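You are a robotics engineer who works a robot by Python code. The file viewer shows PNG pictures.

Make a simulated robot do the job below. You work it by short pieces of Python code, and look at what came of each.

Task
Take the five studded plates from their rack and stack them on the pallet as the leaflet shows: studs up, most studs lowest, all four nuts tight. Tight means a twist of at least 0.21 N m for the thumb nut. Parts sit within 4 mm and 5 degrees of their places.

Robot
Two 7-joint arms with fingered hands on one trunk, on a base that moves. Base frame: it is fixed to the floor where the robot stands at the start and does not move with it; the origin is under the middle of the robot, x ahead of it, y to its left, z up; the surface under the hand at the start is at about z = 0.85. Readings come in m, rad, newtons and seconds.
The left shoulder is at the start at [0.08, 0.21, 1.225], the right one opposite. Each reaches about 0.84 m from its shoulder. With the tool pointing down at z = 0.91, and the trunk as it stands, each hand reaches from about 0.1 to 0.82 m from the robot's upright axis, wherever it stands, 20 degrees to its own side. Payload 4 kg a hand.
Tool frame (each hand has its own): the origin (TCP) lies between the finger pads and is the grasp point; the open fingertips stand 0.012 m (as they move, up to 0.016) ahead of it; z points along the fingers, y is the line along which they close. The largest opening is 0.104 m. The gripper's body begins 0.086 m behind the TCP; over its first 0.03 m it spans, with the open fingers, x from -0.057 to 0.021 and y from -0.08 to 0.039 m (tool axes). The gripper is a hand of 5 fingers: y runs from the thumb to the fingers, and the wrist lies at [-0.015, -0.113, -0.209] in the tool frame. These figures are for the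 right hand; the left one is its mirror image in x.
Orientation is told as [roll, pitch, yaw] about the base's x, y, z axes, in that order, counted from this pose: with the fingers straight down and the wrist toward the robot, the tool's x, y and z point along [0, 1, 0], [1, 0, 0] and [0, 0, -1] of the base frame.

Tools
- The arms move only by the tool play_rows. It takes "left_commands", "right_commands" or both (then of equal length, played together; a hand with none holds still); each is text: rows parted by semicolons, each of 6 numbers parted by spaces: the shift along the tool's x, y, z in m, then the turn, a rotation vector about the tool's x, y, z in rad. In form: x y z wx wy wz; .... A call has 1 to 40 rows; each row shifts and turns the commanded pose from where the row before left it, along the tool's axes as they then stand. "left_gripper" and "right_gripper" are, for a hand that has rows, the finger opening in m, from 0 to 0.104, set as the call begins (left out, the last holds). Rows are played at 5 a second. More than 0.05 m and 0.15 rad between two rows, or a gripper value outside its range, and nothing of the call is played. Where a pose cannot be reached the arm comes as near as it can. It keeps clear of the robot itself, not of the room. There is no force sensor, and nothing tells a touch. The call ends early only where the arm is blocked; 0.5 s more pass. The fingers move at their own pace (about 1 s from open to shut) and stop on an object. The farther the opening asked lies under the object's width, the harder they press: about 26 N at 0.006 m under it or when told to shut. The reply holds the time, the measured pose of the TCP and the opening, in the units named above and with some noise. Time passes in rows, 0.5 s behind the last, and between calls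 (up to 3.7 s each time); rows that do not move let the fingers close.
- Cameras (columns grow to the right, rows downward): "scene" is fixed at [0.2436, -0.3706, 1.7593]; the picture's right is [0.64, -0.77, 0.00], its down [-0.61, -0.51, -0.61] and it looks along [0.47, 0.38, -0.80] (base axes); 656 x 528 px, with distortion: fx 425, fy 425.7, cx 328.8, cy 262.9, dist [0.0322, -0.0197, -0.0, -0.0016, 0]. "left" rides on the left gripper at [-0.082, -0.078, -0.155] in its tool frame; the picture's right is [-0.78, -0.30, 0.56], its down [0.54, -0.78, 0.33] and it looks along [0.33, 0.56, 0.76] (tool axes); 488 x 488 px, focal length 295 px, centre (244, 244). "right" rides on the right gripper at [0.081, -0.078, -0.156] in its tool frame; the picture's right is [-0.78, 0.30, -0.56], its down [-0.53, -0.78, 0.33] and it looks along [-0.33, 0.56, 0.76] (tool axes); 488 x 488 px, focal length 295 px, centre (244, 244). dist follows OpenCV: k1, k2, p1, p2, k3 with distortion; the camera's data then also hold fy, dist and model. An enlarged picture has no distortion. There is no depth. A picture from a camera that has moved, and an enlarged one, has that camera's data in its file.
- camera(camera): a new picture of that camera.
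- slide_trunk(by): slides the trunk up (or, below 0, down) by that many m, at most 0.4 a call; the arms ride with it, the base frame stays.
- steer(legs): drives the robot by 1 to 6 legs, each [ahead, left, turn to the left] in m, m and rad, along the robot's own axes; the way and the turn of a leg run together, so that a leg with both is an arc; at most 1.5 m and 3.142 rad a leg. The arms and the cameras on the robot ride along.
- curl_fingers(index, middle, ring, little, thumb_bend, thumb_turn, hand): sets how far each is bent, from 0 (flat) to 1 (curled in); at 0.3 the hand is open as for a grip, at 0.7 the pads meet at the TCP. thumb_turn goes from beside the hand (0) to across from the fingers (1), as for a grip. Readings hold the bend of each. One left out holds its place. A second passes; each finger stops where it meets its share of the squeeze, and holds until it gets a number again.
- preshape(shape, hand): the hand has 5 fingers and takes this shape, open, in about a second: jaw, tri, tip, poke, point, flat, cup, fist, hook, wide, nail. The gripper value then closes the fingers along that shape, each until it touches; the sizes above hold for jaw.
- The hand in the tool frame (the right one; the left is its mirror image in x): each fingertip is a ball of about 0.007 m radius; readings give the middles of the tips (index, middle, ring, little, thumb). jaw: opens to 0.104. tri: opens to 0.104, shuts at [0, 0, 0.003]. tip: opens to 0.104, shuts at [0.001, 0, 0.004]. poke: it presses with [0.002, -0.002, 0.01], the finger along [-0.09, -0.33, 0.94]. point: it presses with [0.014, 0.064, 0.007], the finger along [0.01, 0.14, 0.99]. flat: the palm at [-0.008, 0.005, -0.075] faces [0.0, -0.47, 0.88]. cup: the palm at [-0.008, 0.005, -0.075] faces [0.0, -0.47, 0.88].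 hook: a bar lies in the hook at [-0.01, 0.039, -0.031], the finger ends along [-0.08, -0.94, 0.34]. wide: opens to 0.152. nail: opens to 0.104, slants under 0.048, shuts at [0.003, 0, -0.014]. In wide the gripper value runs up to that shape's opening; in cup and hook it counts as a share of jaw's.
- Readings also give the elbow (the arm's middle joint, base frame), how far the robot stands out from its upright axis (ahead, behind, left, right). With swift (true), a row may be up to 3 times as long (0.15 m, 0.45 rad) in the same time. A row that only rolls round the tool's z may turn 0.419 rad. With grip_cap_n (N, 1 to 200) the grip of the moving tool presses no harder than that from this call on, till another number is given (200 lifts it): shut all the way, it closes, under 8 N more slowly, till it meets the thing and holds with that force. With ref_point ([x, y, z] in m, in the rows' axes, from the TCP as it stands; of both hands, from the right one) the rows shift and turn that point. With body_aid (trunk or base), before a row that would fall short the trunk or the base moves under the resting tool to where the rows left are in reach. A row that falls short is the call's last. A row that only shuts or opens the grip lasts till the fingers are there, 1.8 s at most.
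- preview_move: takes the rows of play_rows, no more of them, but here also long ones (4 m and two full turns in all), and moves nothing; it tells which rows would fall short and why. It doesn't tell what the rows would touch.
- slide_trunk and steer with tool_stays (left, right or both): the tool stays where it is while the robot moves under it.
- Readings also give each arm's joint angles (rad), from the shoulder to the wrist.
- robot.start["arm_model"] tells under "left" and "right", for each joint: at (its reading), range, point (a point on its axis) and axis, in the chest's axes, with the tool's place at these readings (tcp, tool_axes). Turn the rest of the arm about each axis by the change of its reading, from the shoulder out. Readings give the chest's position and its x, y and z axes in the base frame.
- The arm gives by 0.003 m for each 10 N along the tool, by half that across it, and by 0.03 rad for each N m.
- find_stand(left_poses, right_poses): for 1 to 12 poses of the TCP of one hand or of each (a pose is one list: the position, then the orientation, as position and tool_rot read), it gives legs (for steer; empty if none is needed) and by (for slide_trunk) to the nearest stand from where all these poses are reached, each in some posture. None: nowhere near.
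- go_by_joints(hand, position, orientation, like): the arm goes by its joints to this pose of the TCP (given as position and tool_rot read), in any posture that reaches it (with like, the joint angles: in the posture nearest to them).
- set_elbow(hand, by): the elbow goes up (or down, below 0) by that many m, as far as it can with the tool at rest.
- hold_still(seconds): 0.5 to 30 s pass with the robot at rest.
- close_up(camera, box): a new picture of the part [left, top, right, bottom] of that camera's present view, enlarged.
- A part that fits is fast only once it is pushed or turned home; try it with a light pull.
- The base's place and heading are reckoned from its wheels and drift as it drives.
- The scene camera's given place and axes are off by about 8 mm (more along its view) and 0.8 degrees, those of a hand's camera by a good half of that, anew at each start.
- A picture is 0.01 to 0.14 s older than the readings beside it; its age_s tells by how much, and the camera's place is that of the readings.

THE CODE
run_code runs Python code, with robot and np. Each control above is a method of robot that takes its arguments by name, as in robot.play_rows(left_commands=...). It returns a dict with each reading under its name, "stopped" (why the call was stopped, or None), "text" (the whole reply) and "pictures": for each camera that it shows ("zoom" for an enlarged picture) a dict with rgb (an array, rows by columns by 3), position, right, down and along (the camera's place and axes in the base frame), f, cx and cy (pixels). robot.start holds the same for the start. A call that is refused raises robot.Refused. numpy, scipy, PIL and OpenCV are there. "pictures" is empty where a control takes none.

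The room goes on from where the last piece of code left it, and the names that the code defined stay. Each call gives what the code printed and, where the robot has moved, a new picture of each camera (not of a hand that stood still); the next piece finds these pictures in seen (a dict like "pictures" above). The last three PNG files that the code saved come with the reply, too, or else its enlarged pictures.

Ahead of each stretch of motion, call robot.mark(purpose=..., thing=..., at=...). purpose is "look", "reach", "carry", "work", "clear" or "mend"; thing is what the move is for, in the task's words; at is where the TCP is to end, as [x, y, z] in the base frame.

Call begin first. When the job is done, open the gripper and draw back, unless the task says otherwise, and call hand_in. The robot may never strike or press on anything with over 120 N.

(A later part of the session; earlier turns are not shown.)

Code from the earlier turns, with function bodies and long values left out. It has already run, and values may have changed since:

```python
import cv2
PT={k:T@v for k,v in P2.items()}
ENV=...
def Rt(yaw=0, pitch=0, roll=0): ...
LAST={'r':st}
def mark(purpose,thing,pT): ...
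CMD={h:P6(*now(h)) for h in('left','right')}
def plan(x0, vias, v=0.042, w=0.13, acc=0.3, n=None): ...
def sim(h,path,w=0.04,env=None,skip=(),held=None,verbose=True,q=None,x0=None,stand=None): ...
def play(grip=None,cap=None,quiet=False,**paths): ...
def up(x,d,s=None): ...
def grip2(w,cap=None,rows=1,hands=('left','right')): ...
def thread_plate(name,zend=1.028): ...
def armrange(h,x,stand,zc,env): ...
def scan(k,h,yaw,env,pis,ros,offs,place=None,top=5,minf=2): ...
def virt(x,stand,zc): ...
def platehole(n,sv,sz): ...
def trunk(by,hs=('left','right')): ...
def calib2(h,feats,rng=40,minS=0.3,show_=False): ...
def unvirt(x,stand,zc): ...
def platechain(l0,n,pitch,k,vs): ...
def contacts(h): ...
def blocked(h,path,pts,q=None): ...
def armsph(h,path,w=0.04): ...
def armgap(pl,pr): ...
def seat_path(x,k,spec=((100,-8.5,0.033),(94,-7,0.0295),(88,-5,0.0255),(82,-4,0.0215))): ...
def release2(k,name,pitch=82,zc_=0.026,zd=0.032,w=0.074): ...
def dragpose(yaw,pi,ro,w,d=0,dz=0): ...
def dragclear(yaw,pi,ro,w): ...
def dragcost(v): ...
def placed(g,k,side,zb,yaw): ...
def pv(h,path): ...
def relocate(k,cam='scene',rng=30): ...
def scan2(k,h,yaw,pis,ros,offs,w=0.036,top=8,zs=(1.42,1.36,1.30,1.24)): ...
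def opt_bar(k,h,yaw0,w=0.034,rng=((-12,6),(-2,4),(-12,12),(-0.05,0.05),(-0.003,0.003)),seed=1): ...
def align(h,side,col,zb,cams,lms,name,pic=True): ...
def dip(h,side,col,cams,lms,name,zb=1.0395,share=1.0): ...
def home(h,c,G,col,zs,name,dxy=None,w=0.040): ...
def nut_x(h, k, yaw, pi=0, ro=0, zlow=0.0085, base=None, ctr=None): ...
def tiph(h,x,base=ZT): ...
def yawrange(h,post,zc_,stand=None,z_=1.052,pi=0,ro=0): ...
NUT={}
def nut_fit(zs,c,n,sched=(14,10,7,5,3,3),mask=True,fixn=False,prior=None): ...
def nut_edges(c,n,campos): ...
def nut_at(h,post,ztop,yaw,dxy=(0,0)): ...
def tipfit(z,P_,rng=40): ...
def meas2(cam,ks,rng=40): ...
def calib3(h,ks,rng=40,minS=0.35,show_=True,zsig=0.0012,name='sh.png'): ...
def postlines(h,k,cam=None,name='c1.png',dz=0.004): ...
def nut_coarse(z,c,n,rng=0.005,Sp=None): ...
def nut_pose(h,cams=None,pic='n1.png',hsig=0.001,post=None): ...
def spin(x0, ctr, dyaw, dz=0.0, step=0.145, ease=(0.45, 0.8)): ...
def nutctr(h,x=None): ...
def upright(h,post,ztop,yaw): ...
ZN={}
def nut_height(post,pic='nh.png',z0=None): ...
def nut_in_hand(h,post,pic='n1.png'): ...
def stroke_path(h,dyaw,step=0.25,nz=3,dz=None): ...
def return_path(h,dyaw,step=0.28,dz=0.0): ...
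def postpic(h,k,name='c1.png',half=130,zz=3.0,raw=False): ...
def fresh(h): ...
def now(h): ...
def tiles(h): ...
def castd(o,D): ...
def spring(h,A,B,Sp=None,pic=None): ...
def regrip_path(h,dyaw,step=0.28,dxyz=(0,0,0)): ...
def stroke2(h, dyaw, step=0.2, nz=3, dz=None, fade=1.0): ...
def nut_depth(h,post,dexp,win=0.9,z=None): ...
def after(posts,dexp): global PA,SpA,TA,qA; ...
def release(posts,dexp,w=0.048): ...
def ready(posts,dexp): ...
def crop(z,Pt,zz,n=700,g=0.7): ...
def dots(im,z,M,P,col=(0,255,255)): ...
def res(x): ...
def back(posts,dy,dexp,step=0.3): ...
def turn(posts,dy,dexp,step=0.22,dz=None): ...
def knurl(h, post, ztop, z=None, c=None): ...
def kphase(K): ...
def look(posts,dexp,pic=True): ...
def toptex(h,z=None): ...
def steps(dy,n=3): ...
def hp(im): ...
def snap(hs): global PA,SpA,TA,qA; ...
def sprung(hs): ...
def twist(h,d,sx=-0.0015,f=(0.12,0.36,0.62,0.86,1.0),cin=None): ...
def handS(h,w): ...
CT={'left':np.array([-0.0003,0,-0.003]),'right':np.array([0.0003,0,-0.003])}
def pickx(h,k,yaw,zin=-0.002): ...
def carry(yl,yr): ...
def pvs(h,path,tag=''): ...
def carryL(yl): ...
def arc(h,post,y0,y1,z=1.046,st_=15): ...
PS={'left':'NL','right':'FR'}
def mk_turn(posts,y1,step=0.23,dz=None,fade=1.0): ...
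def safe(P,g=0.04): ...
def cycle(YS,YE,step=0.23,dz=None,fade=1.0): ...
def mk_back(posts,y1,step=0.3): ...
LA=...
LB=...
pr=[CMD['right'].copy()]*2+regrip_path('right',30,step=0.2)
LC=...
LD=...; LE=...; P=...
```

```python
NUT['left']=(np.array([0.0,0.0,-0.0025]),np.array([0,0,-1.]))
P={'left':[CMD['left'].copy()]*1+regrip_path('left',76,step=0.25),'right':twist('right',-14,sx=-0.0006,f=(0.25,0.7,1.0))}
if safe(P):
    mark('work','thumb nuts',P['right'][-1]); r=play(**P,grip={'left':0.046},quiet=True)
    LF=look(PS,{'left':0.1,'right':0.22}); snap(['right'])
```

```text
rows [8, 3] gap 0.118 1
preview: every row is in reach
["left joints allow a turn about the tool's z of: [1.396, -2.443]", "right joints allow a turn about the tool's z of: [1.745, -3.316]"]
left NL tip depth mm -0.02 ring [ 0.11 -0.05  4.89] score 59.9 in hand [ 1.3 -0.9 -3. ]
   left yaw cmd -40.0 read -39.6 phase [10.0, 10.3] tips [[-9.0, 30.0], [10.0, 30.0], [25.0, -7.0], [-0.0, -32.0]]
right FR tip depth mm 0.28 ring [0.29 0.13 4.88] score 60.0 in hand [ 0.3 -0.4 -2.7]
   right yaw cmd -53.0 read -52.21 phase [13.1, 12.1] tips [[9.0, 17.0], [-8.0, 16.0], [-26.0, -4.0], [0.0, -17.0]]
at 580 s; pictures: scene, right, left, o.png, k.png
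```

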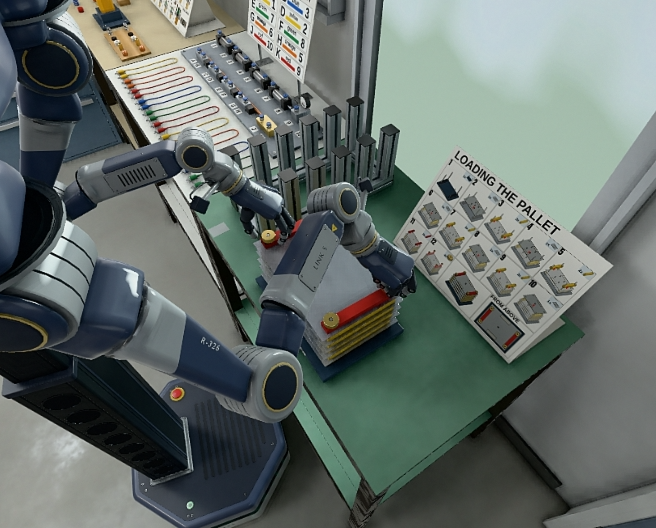

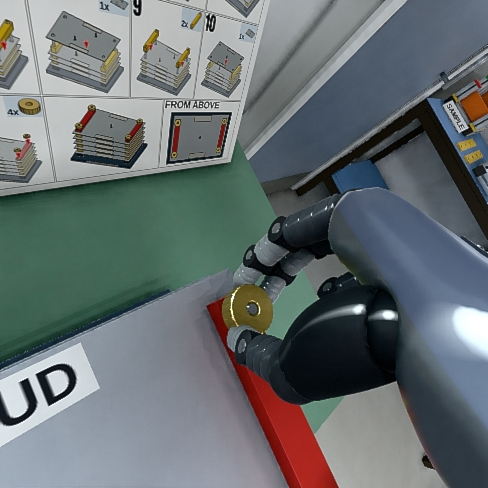

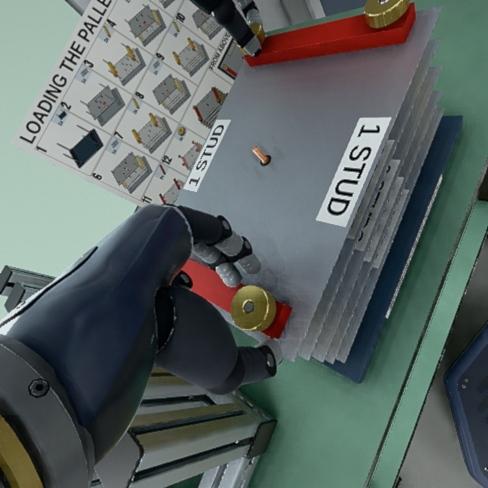

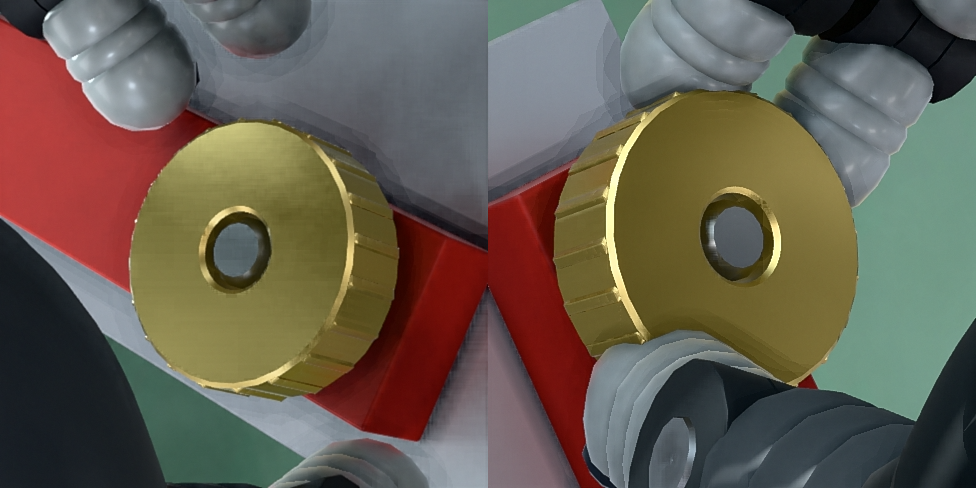

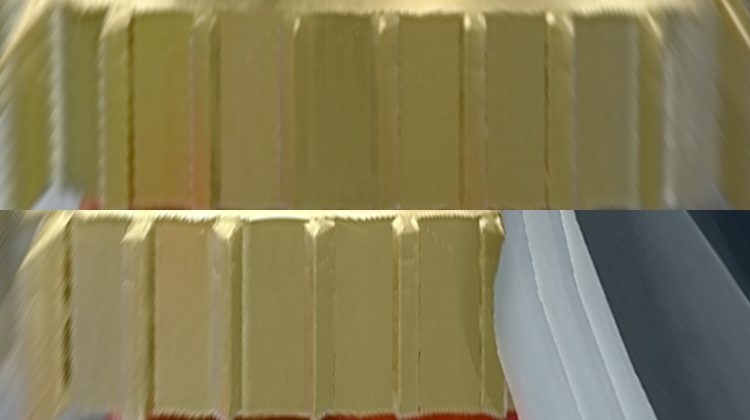

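```python
def ridge(K,h):
    # knurl phase from the bright nicks in the middle of the strip, away from the thumb
    A,im=K; t=im[4:40].astype(float).mean(2).max(0)*0+im[10:30].astype(float).mean((0,2)); sl=slice(290,600) if h=='left' else slice(170,480)
    t=(t-cv2.GaussianBlur(t[None],(0,0),30)[0])[sl]; return round(float((np.degrees(np.angle((t*np.hanning(len(t))*np.exp(1j*np.radians(A[sl]*20))).sum()))/20)%18),1)
for nm,L in(('A',LA),('B',LB),('C',LC),('D',LD),('E',LE),('F',LF)): print(nm,[ridge(L[h][0],h) for h in PS])
HIST=[LF]
def tstep(hs,d=-14,close=()):
    P={}
    for h in hs:
        ih=HIST[-1][h][2]; x=CMD[h].copy()
        if h in close: CMD_=x+np.r_[Rt(*x[3:])@(ih-CT[h])*0.7,0,0,0]; CMD[h]=CMD_; P[h]=[CMD_]*4+twist(h,d,sx=0,f=(0.25,0.7,1.0)); CMD[h]=x
        else: P[h]=twist(h,d,sx=float(np.clip(ih[0]-CT[h][0],-0.002,0.002))*0.5,f=(0.25,0.7,1.0))
    if not safe(P): return False
    mark('work','thumb nuts',P[hs[-1]][-1]); r=play(**P,grip={h:0.0 for h in close},cap=200 if close else None,quiet=True)
    L=dict(HIST[-1]); L.update(look({h:PS[h] for h in hs},{'left':0.05,'right':0.22}))
    for h in hs: print('   =>',h,'nut turned',round((ridge(HIST[-1][h][0],h)-ridge(L[h][0],h)+2)%18-2,1),'tips z',np.array(r[h+'_fingertips'])[[0,1,4],2])
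    HIST.append(L); snap(hs); return True
tstep(['left','right'],close=('left',))
```

```text
A [14.1, 17.7]
B [4.0, 11.8]
C [15.4, 12.6]
D [0.7, 12.4]
E [8.3, 7.9]
F [10.5, 12.4]
rows [7, 3] gap 0.124 2
preview: every row is in reach
["left joints allow a turn about the tool's z of: [1.222, -2.618]", "right joints allow a turn about the tool's z of: [1.571, -3.491]"]
left NL tip depth mm 0.03 ring [0.08 0.03 4.9 ] score 54.0 in hand [ 1.  -0.4 -2.4]
   left yaw cmd -54.0 read -53.62 phase [10.4, 8.8] tips [[-8.0, 16.0], [9.0, 18.0], [26.0, -7.0], [-2.0, -19.0]]
right FR tip depth mm 0.16 ring [0.21 0.13 4.88] score 59.9 in hand [ 4.5 -1.3 -2.8]
   right yaw cmd -67.0 read -66.75 phase [5.2, 4.3] tips [[7.0, 18.0], [-10.0, 12.0], [-26.0, -4.0], [2.0, -16.0]]
   => left nut turned 0.8 tips z [0.0037 0.0034 0.0023]
   => right nut turned 7.8 tips z [0.0042 0.002  0.0025]
at 581 s; pictures: scene, right, left, o.png, k.png
```

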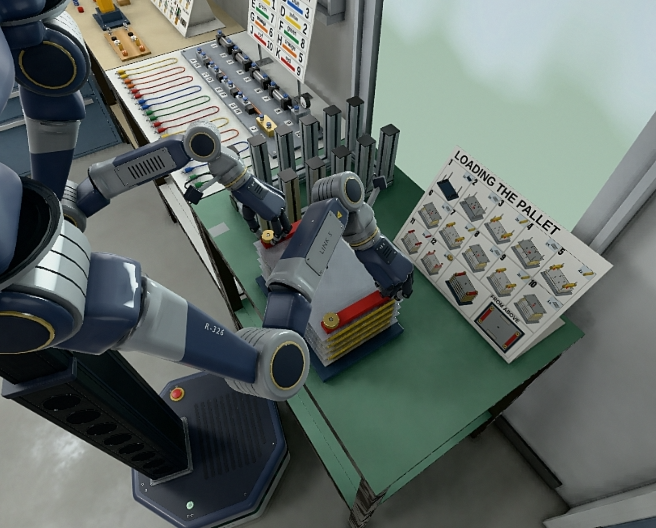

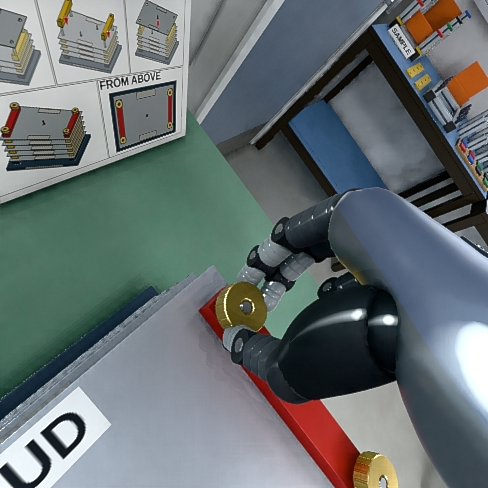

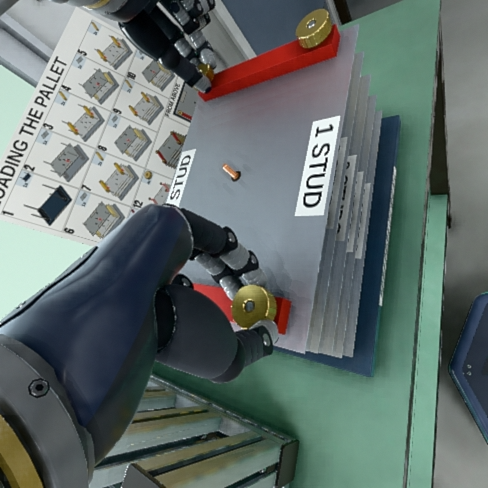

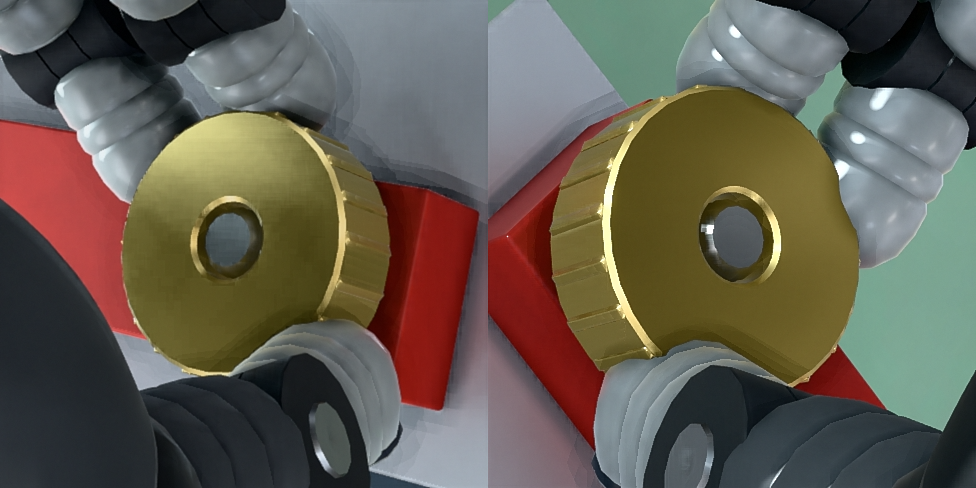

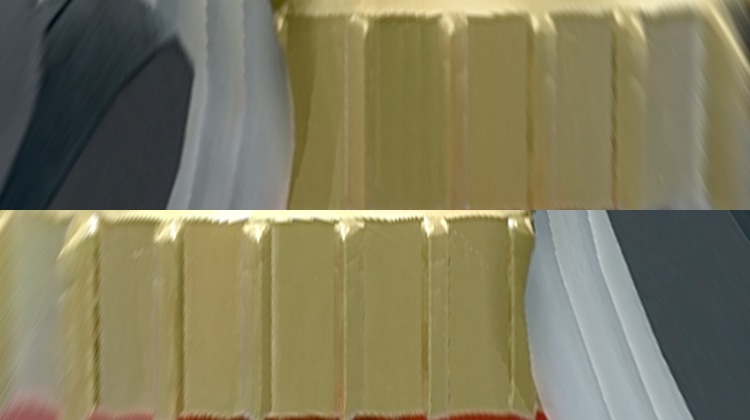

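```python
P={'left':twist('left',-14,sx=0.0006,f=(0.25,0.7,1.0)),'right':[CMD['right'].copy()]*3}
mark('work','thumb nuts',P['left'][-1]); r=play(**P,grip={'right':0.046},quiet=True); sprung(['right'])
L=look(PS,{'left':0.05,'right':0.2})
for h in PS: print('   =>',h,'nut turned',round((ridge(HIST[-1][h][0],h)-ridge(L[h][0],h)+2)%18-2,1))
HIST.append(L); snap(['left'])
```

```text
["left joints allow a turn about the tool's z of: [0.873, -2.793]", "right joints allow a turn about the tool's z of: [1.571, -3.491]"]
right reading moved [0.8 1.5 1.2] [ 0.12 -0.27 -0.12]
right moved mm [1.74 1.14 0.17] turned deg [ 0.083 -0.233 -0.151] n 127 med res 0.07 -> twist N m 0.088
left NL tip depth mm 0.05 ring [0.16 0.03 4.84] score 55.6 in hand [ 1.6 -0.6 -2.8]
   left yaw cmd -68.0 read -67.33 phase [10.8, 7.2] tips [[-8.0, 16.0], [9.0, 17.0], [25.0, -6.0], [-6.0, -18.0]]
right FR tip depth mm 0.22 ring [0.19 0.08 4.88] score 59.5 in hand [ 2.5 -0.8 -2.7]
   right yaw cmd -67.0 read -66.87 phase [5.9, 5.0] tips [[8.0, 30.0], [-9.0, 32.0], [-24.0, -7.0], [1.0, -34.0]]
   => left nut turned 0.8
   => right nut turned -0.5
at 583 s; pictures: scene, right, left, o.png, k.png
```

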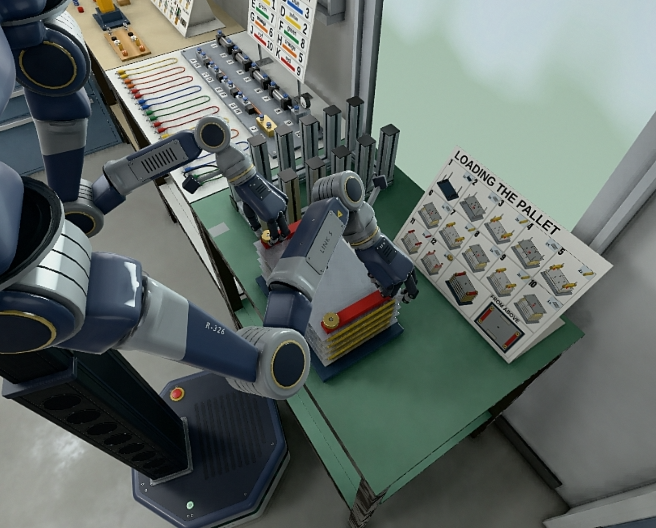

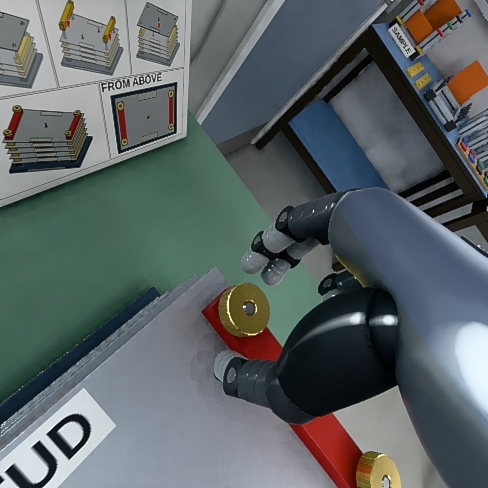

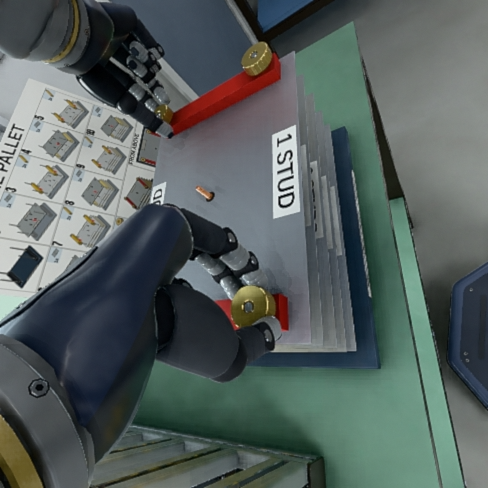

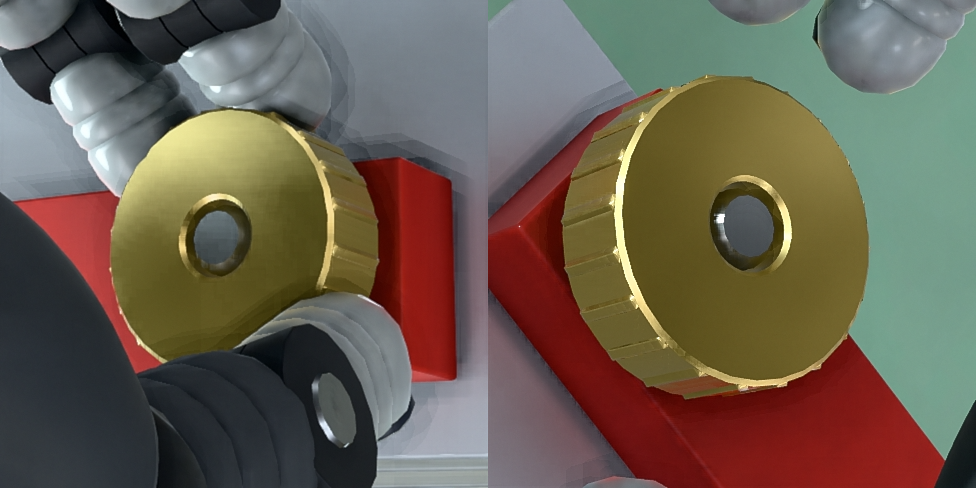

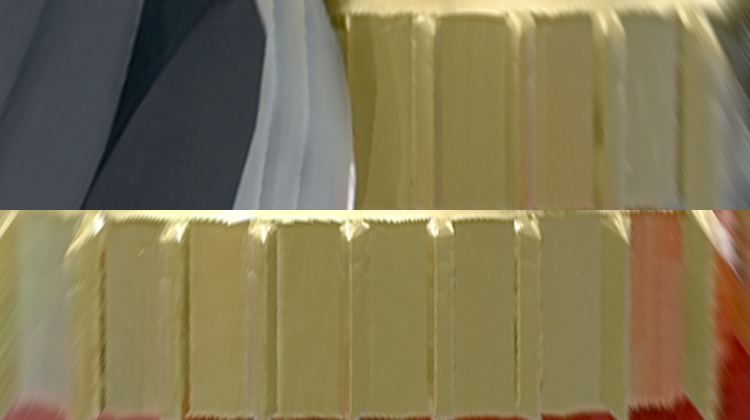

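```python
NUT['right']=(HIST[-1]['right'][2].copy(),np.array([0,0,-1.]))
P={'left':twist('left',-14,sx=0.0,f=(0.25,0.7,1.0)),'right':regrip_path('right',50,step=0.22,dxyz=(0,0,0.0003))}
if safe(P):
    mark('work','thumb nuts',P['left'][-1]); r=play(**P,quiet=True); NUT['right']=(CT['right'].copy(),np.array([0,0,-1.]))
    L=look(PS,{'left':0.05,'right':0.2})
    for h in PS: print('   =>',h,'nut turned',round((ridge(HIST[-1][h][0],h)-ridge(L[h][0],h)+2)%18-2,1),ridge(L[h][0],h))
    HIST.append(L); snap(['left'])
```

```text
rows [3, 6] gap 0.117 4
preview: every row is in reach
["left joints allow a turn about the tool's z of: [0.698, -3.665]", "right joints allow a turn about the tool's z of: [2.269, -2.618]"]
left NL tip depth mm 0.07 ring [0.1  0.   4.88] score 54.3 in hand [ 2.7 -1.1 -3. ]
   left yaw cmd -82.0 read -81.24 phase [4.4, 8.2] tips [[-10.0, 14.0], [9.0, 17.0], [26.0, -3.0], [-5.0, -17.0]]
right FR tip depth mm 0.28 ring [0.13 0.   4.89] score 51.4 in hand [ 0.7 -0.2 -1.7]
   right yaw cmd -17.0 read -16.59 phase [5.5, 4.9] tips [[9.0, 30.0], [-9.0, 30.0], [-25.0, -6.0], [0.0, -30.0]]
   => left nut turned 2.5 6.4
   => right nut turned 0.1 5.0
at 584 s; pictures: scene, right, left, o.png, k.png
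```

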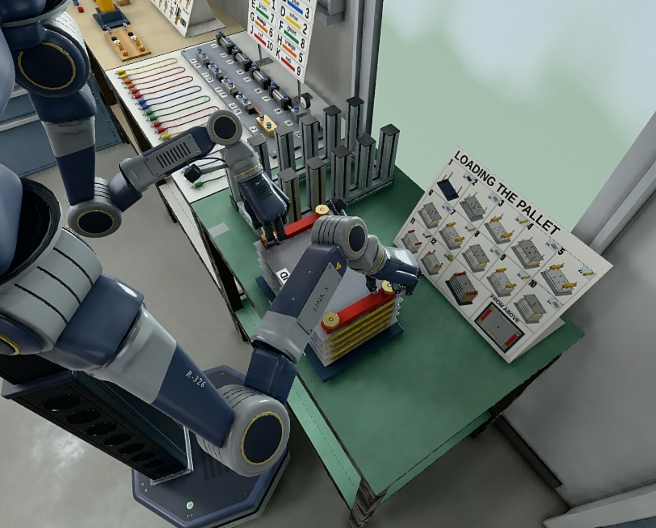

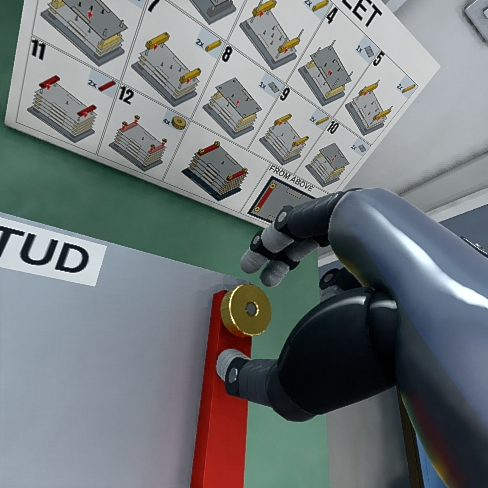

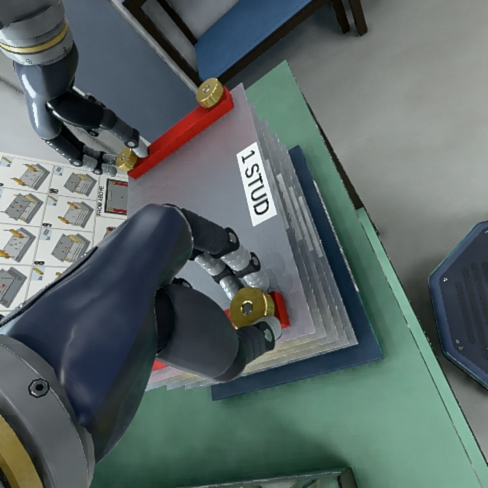

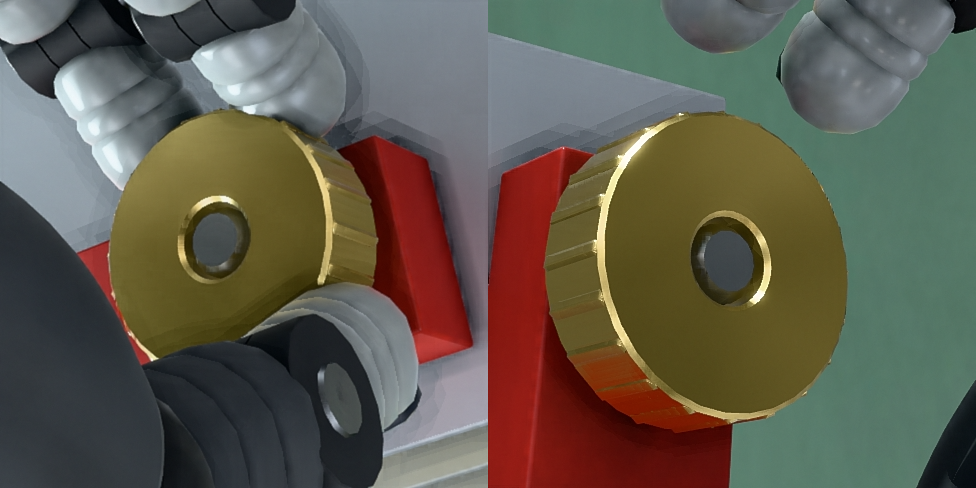

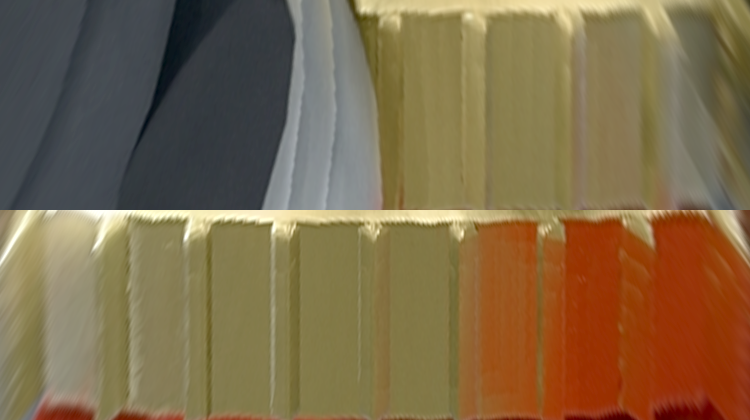

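```python
h='right'; x=CMD[h].copy(); xs=x+np.r_[Rt(*x[3:])@(HIST[-1][h][2]-CT[h])*0.7,0,0,0]; CMD[h]=xs; pr=[xs]*5+twist(h,-14,sx=0,f=(0.25,0.7,1.0)); CMD[h]=x
P={'left':[CMD['left'].copy()]*3,'right':pr}
mark('work','thumb nuts',pr[-1]); r=play(**P,grip={'left':0.046,'right':0.0},cap=200,quiet=True); sprung(['left'])
L=look(PS,{'left':0.05,'right':0.2})
for h in PS: print('   =>',h,'nut turned',round((ridge(HIST[-1][h][0],h)-ridge(L[h][0],h)+2)%18-2,1),ridge(L[h][0],h))
HIST.append(L)
if abs(L['right'][2][0])<0.003: tstep(['right'])
```

```text
["left joints allow a turn about the tool's z of: [0.698, -3.665]", "right joints allow a turn about the tool's z of: [2.094, -2.967]"]
left reading moved [ 2.6  1.1 -0.6] [-0.03 -0.2  -0.44]
left moved mm [ 2.91  0.91 -0.27] turned deg [-0.009 -0.273 -0.411] n 75 med res 0.12 -> twist N m 0.239
left NL tip depth mm -0.01 ring [0.01 0.   4.88] score 39.4 in hand [-0.4 -0.6 -3.3]
   left yaw cmd -82.0 read -81.68 phase [6.2, 6.4] tips [[-9.0, 31.0], [9.0, 30.0], [25.0, -7.0], [-0.0, -31.0]]
right FR tip depth mm 0.14 ring [0.24 0.03 4.9 ] score 60.0 in hand [-2.1 -0.1 -3. ]
   right yaw cmd -31.0 read -30.5 phase [5.9, 4.8] tips [[10.0, 15.0], [-9.0, 18.0], [-25.0, -5.0], [-4.0, -19.0]]
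   => left nut turned 0.4 6.0
   => right nut turned -0.1 5.1
preview: every row is in reach
["right joints allow a turn about the tool's z of: [1.92, -3.142]"]
right FR tip depth mm 0.14 ring [0.11 0.03 4.89] score 60.0 in hand [-2.3  0.1 -2.8]
   right yaw cmd -45.0 read -43.95 phase [5.0, 4.8] tips [[10.0, 14.0], [-8.0, 19.0], [-25.0, -5.0], [-6.0, -18.0]]
   => right nut turned 0.3 tips z [0.0031 0.0035 0.0023]
at 588 s; pictures: scene, right, left, o.png, k.png
```

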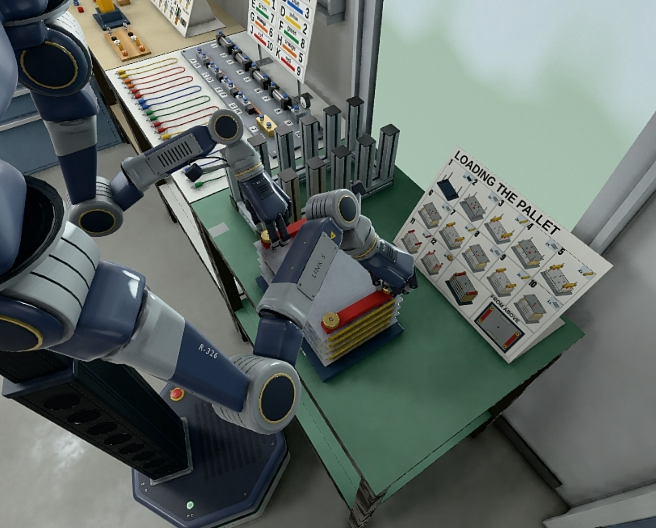

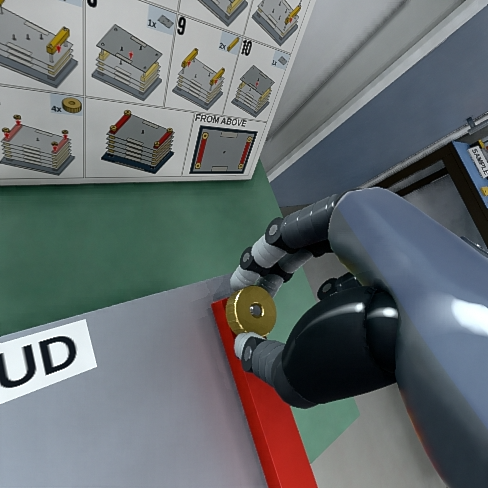

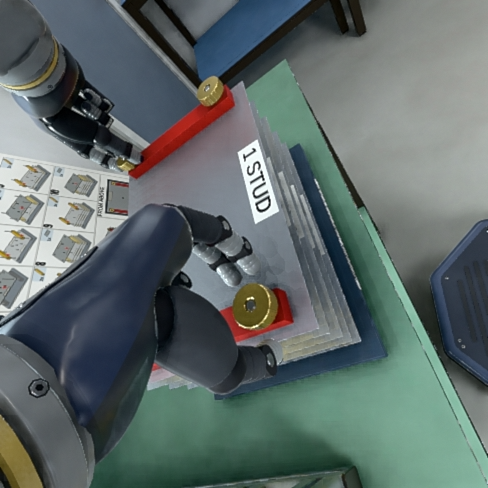

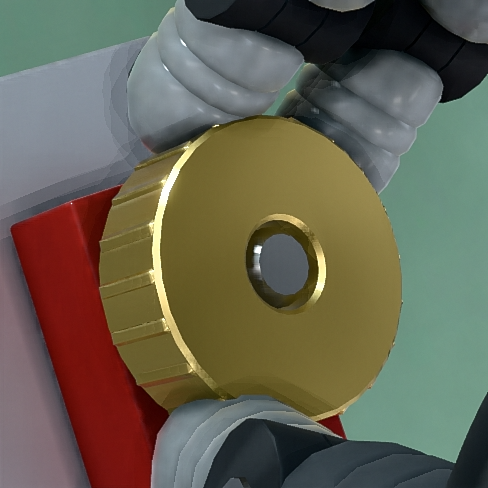

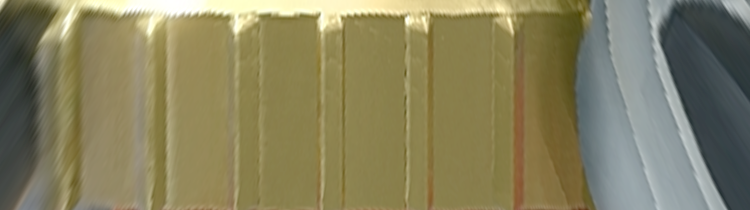

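```python
NUT['left']=(HIST[-1]['left'][2].copy(),np.array([0,0,-1.])); CT['left']=np.array([-0.0008,0,-0.0028])
P={'left':regrip_path('left',32,step=0.2),'right':[CMD['right'].copy()]*3}
if safe(P):
    mark('work','thumb nuts',P['left'][-1]); r=play(**P,grip={'right':0.046},quiet=True); sprung(['right']); NUT['left']=(CT['left'].copy(),np.array([0,0,-1.]))
    L=look(PS,{'left':0.05,'right':0.2})
    for h in PS: print('   =>',h,'nut turned',round((ridge(HIST[-1][h][0],h)-ridge(L[h][0],h)+2)%18-2,1),ridge(L[h][0],h))
    HIST.append(L)
    tstep(['left'],close=('left',))
    if abs(HIST[-1]['left'][2][0])<0.003: tstep(['left'])
```

```text
rows [5, 3] gap 0.131 0
preview: every row is in reach
["left joints allow a turn about the tool's z of: [1.222, -3.142]", "right joints allow a turn about the tool's z of: [1.92, -3.142]"]
right reading moved [-1.4 -2.5  0. ] [ 0.09  0.26 -0.74]
right moved mm [-1.49 -2.28  0.52] turned deg [ 0.029  0.106 -0.709] n 108 med res 0.08 -> twist N m 0.413
left NL tip depth mm -0.03 ring [0.1 0.  4.9] score 57.4 in hand [-1.3  0.  -2.5]
   left yaw cmd -50.0 read -49.58 phase [6.4, 6.2] tips [[-9.0, 31.0], [9.0, 30.0], [25.0, -7.0], [-0.0, -31.0]]
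right FR tip depth mm 0.26 ring [0.11 0.03 4.89] score 59.7 in hand [ 0.5 -0.7 -2.6]
   right yaw cmd -45.0 read -44.69 phase [5.6, 5.1] tips [[9.0, 30.0], [-8.0, 32.0], [-25.0, -7.0], [-0.0, -31.0]]
   => left nut turned -0.3 6.3
   => right nut turned -0.5 5.3
preview: every row is in reach
["left joints allow a turn about the tool's z of: [1.047, -3.316]"]
left NL tip depth mm -0.11 ring [0.23 0.23 4.91] score 59.5 in hand [-2.3 -0.2 -2.2]
   left yaw cmd -64.0 read -63.38 phase [4.3, 6.2] tips [[-9.0, 19.0], [9.0, 15.0], [25.0, -4.0], [-5.0, -19.0]]
   => left nut turned 1.8 tips z [0.0034 0.0041 0.0027]
preview: every row is in reach
["left joints allow a turn about the tool's z of: [0.698, -3.142]"]
left NL tip depth mm -0.01 ring [0.24 0.28 4.89] score 58.8 in hand [-1.7  0.1 -1.9]
   left yaw cmd -78.0 read -76.93 phase [14.0, 15.7] tips [[-9.0, 19.0], [10.0, 14.0], [26.0, -5.0], [-6.0, -18.0]]
   => left nut turned 7.3 tips z [0.0034 0.0038 0.0025]
at 595 s; pictures: scene, right, left, o.png, k.png
```

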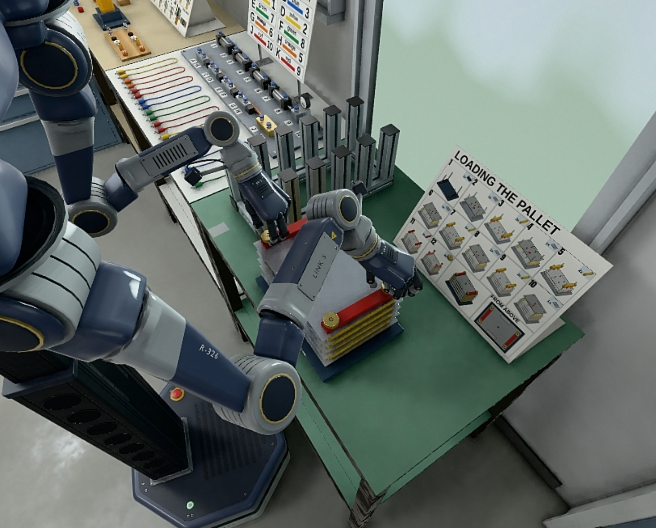

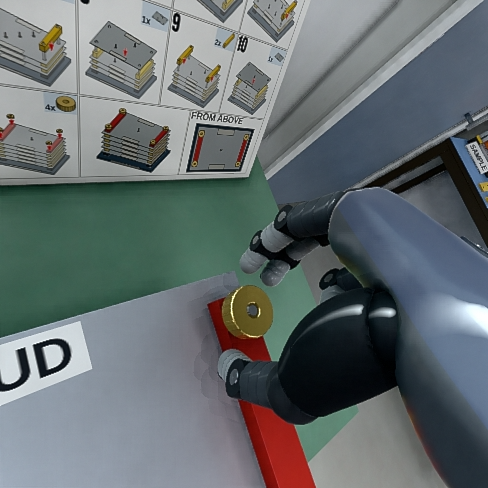

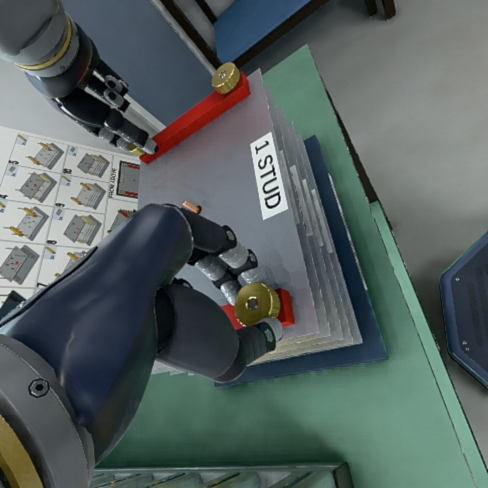

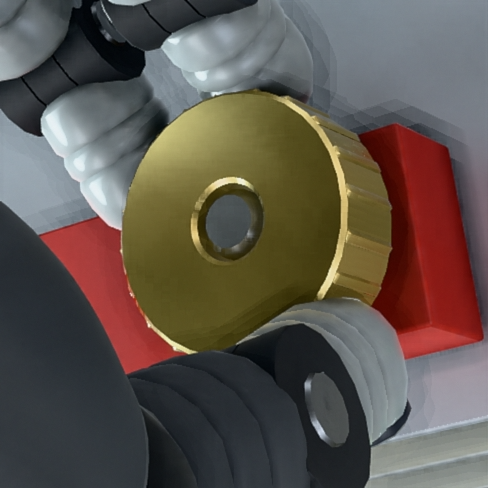

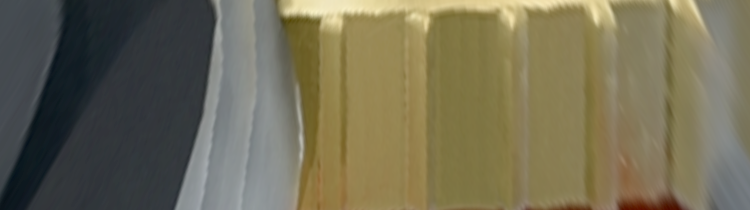

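```python
tstep(['left'])
```

```text
preview: every row is in reach
["left joints allow a turn about the tool's z of: [0.524, -3.84]"]
left NL tip depth mm 0.01 ring [0.1  0.05 4.88] score 51.1 in hand [-1.1 -0.4 -2.7]
   left yaw cmd -92.0 read -90.52 phase [2.0, 1.1] tips [[-9.0, 19.0], [10.0, 15.0], [26.0, -5.0], [-3.0, -19.0]]
   => left nut turned 14.4 tips z [0.0034 0.0047 0.0025]
at 596 s; pictures: scene, left, o.png, k.png
```

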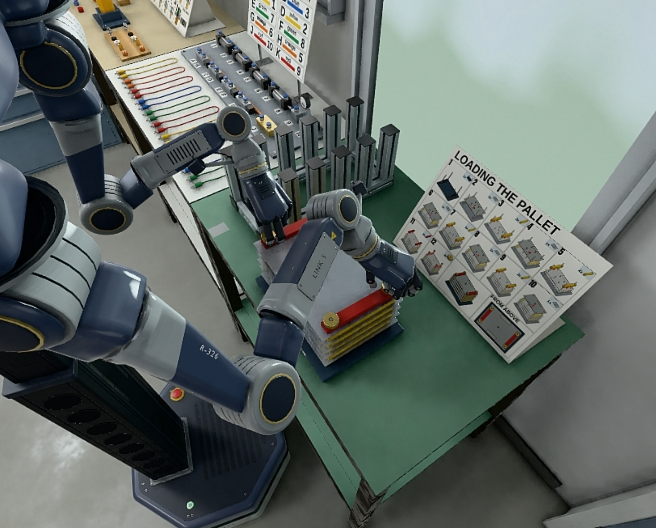

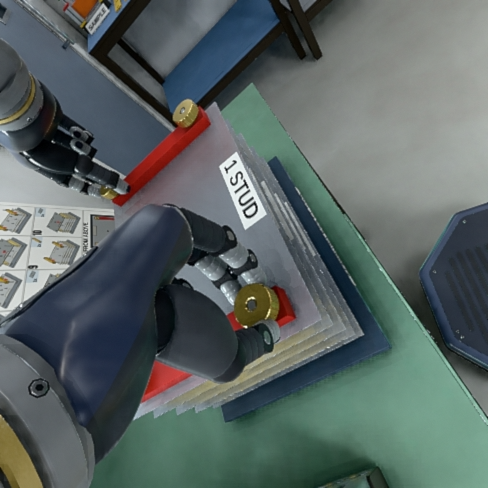

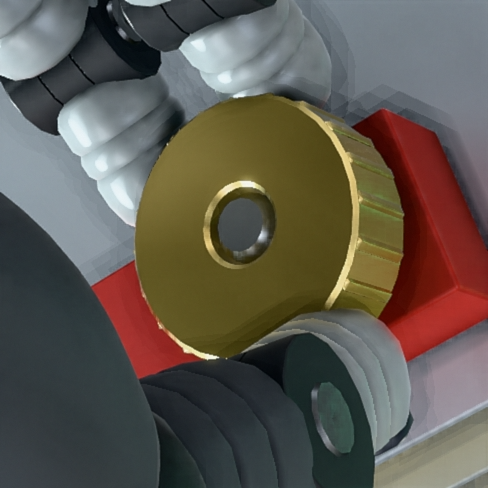

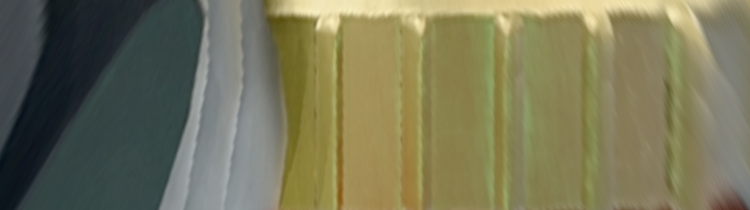

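```python
mark('clear','thumb nut',CMD['left']); grip2(0.046,hands=('left',)); sprung(['left']); L=look(PS,{'left':0.0,'right':0.2}); print([ridge(L[h][0],h) for h in PS]); HIST.append(L)
for h in PS: NUT[h]=(L[h][2].copy(),np.array([0,0,-1.])); ZN[PS[h]]=1.0461+L[h][1]/1000; nut_in_hand(h,PS[h],pic=None)
for k in('NL','FR'): ENV['nut'+k]=(np.r_[PT[k][:2],1.039],np.eye(3),np.array([0.0151,0.0151,0.0078]))
PS2={'left':'FL','right':'NR'}; P={}
for h,y,zt in(('left',-70,1.0461),('right',-15,1.0464)):
    x=CMD[h].copy(); d=x[:3]+Rt(*x[3:])@NUT[h][0]-np.r_[PT[PS[h]][:2],ZN[PS[h]]]; g=np.r_[np.r_[PT[PS2[h]][:2],zt]+d-Rt(y)@CT[h],y,0,0]; print(h,d*1000)
    P[h]=plan(x,[up(x,0.02),np.r_[(x[:2]+g[:2])/2,g[2]+0.038,(x[3]+y)/2,0,0],up(g,0.02),up(g,0.003,0.25)])
    sim(h,P[h],w=0.046,skip=('barL','barR','pl4','sp3L','sp3R'))
safe(P)
```

```text
left t 597.1 [0.5575 0.2894 1.0446] [-91.5   -0.06   0.17] w 0.0461 q [0.1, -0.07, -0.01, 1.93, 0.65, -1.72, -1.29] elbow [0.3  0.45 1.15]
   tips [[-0.0091, 0.0303, 0.004], [0.0086, 0.0299, 0.0042], [0.0254, -0.0052, -0.0573], [0.0371, -0.0071, -0.064], [0.0, -0.0307, 0.0036]]
left reading moved [-2.2 -0.5  0.8] [ 0.2   0.23 -0.98]
left moved mm [-2.72 -0.13  0.65] turned deg [ 0.117  0.178 -0.931] n 70 med res 0.13 -> twist N m 0.541
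left NL tip depth mm 0.04 ring [0.19 0.03 4.86] score 38.0 in hand [ 1.3 -0.9 -2.6]
   left yaw cmd -92.0 read -91.5 phase [3.4, 2.2] tips [[-9.0, 30.0], [9.0, 30.0], [25.0, -5.0], [0.0, -31.0]]
right FR tip depth mm 0.3 ring [0.14 0.   4.88] score 59.3 in hand [ 0.9 -0.3 -2.6]
   right yaw cmd -45.0 read -44.73 phase [5.6, 5.0] tips [[9.0, 30.0], [-8.0, 32.0], [-25.0, -7.0], [-0.0, -31.0]]
[1.8, 5.3]
left nut in hand [ 1.3 -0.9 -2.5] free fit dz -0.1 off [-0.2 -0.8  0.1] [92]
right nut in hand [ 0.3  0.2 -1.5] free fit dz 1.5 off [ 0.8  2.  -0.7] [91]
left [2.5324 1.171  3.5407]
left 9 rows; ikerr 0.0002 margins [1.75, 1.11, 2.53, 0.6, 2.2, 0.2, 1.72] 
  q [0.12, 0.28, 0.04, 1.58, 0.56, -1.55, -1.04] elbow [0.4  0.43 1.15] 
   [(0.0038, 'nutFL', 'middle', 9), (0.0076, 'nutNL', 'index', 1), (0.0172, 'postFL', 'thumb', 9), (0.0179, 'postNL', 'index', 1)]
right [-0.4497  1.278  -3.9607]
right 10 rows; ikerr 0.0001 margins [0.49, 1.49, 0.49, 0.54, 2.74, 0.39, 1.64] 
  q [1.38, 0.46, -2.07, 1.99, -0.07, -1.3, 0.85] elbow [ 0.2  -0.1   1.18] 
   [(0.0026, 'nutFR', 'thumb', 1), (0.0042, 'nutNR', 'middle', 9), (0.015, 'postFR', 'index', 3), (0.0153, 'postNR', 'thumb', 7)]
rows [9, 10] gap 0.097 3
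preview: every row is in reach
at 597 s; pictures: scene, left, o.png, k.png
```

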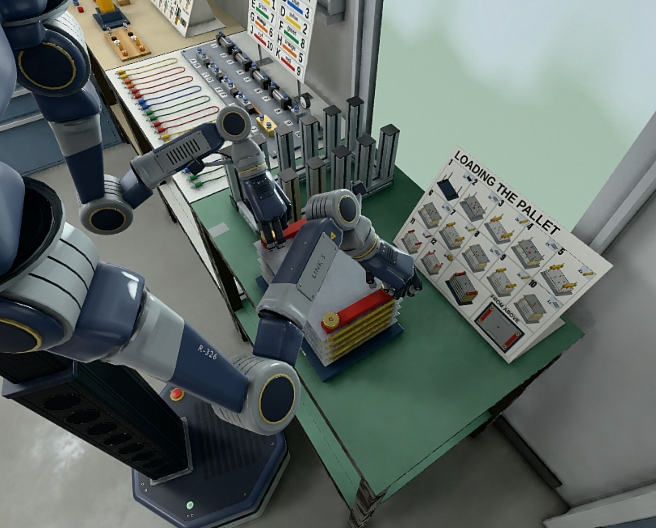

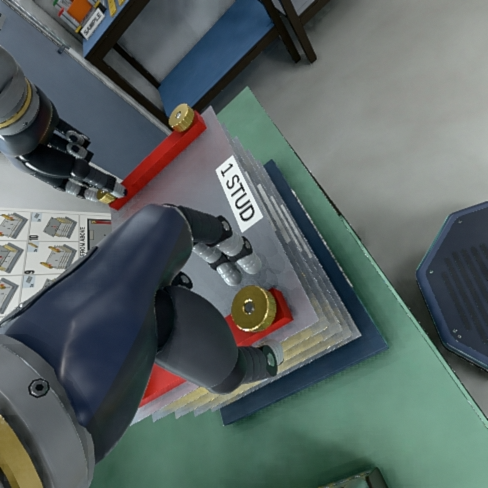

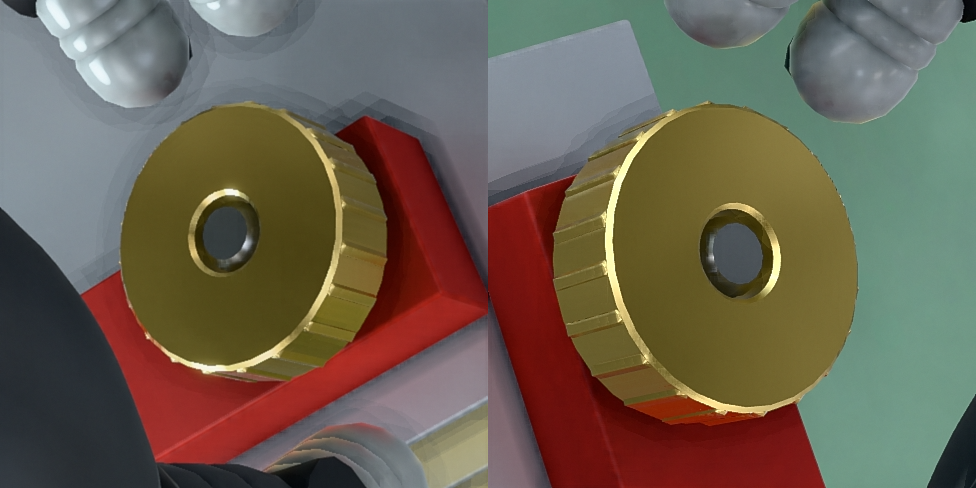

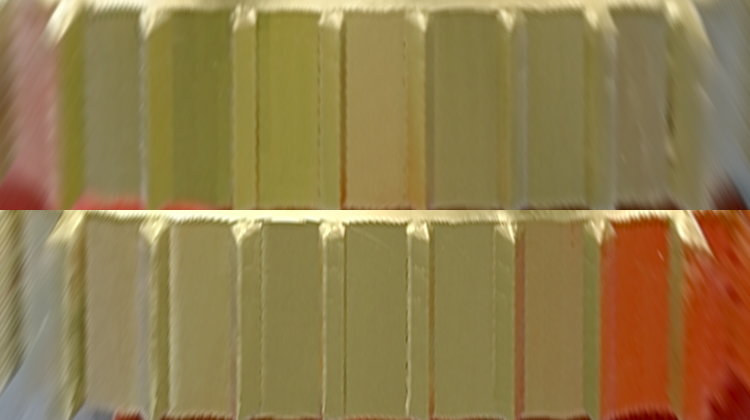

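```python
mark('reach','thumb nuts',P['right'][-1]); r=play(**P,quiet=True); PS=PS2
for h in PS: NUT[h]=(CT[h]+[0,0,0.003],np.array([0,0,-1.]))
L=look(PS,{'left':0.05,'right':0.35}); print([ridge(L[h][0],h) for h in PS]); HIST.append(L)
```

```text
["left joints allow a turn about the tool's z of: [2.618, -4.189]", "right joints allow a turn about the tool's z of: [1.92, -4.189]"]
left FL tip depth mm -0.11 ring [0.23 0.08 4.9 ] score 59.5 in hand [-1.9  0.4  0.3]
   left yaw cmd -70.0 read -69.73 phase [12.3, 12.3] tips [[-9.0, 30.0], [9.0, 30.0], [25.0, -7.0], [0.0, -31.0]]
right NR tip depth mm 0.35 ring [0.19 0.   4.91] score 46.6 in hand [ 1.2  0.  -0.8]
   right yaw cmd -15.0 read -14.86 phase [16.3, 16.1] tips [[9.0, 30.0], [-8.0, 32.0], [-25.0, -7.0], [-0.0, -31.0]]
[12.0, 16.2]
at 600 s; pictures: scene, right, left, o.png, k.png
```

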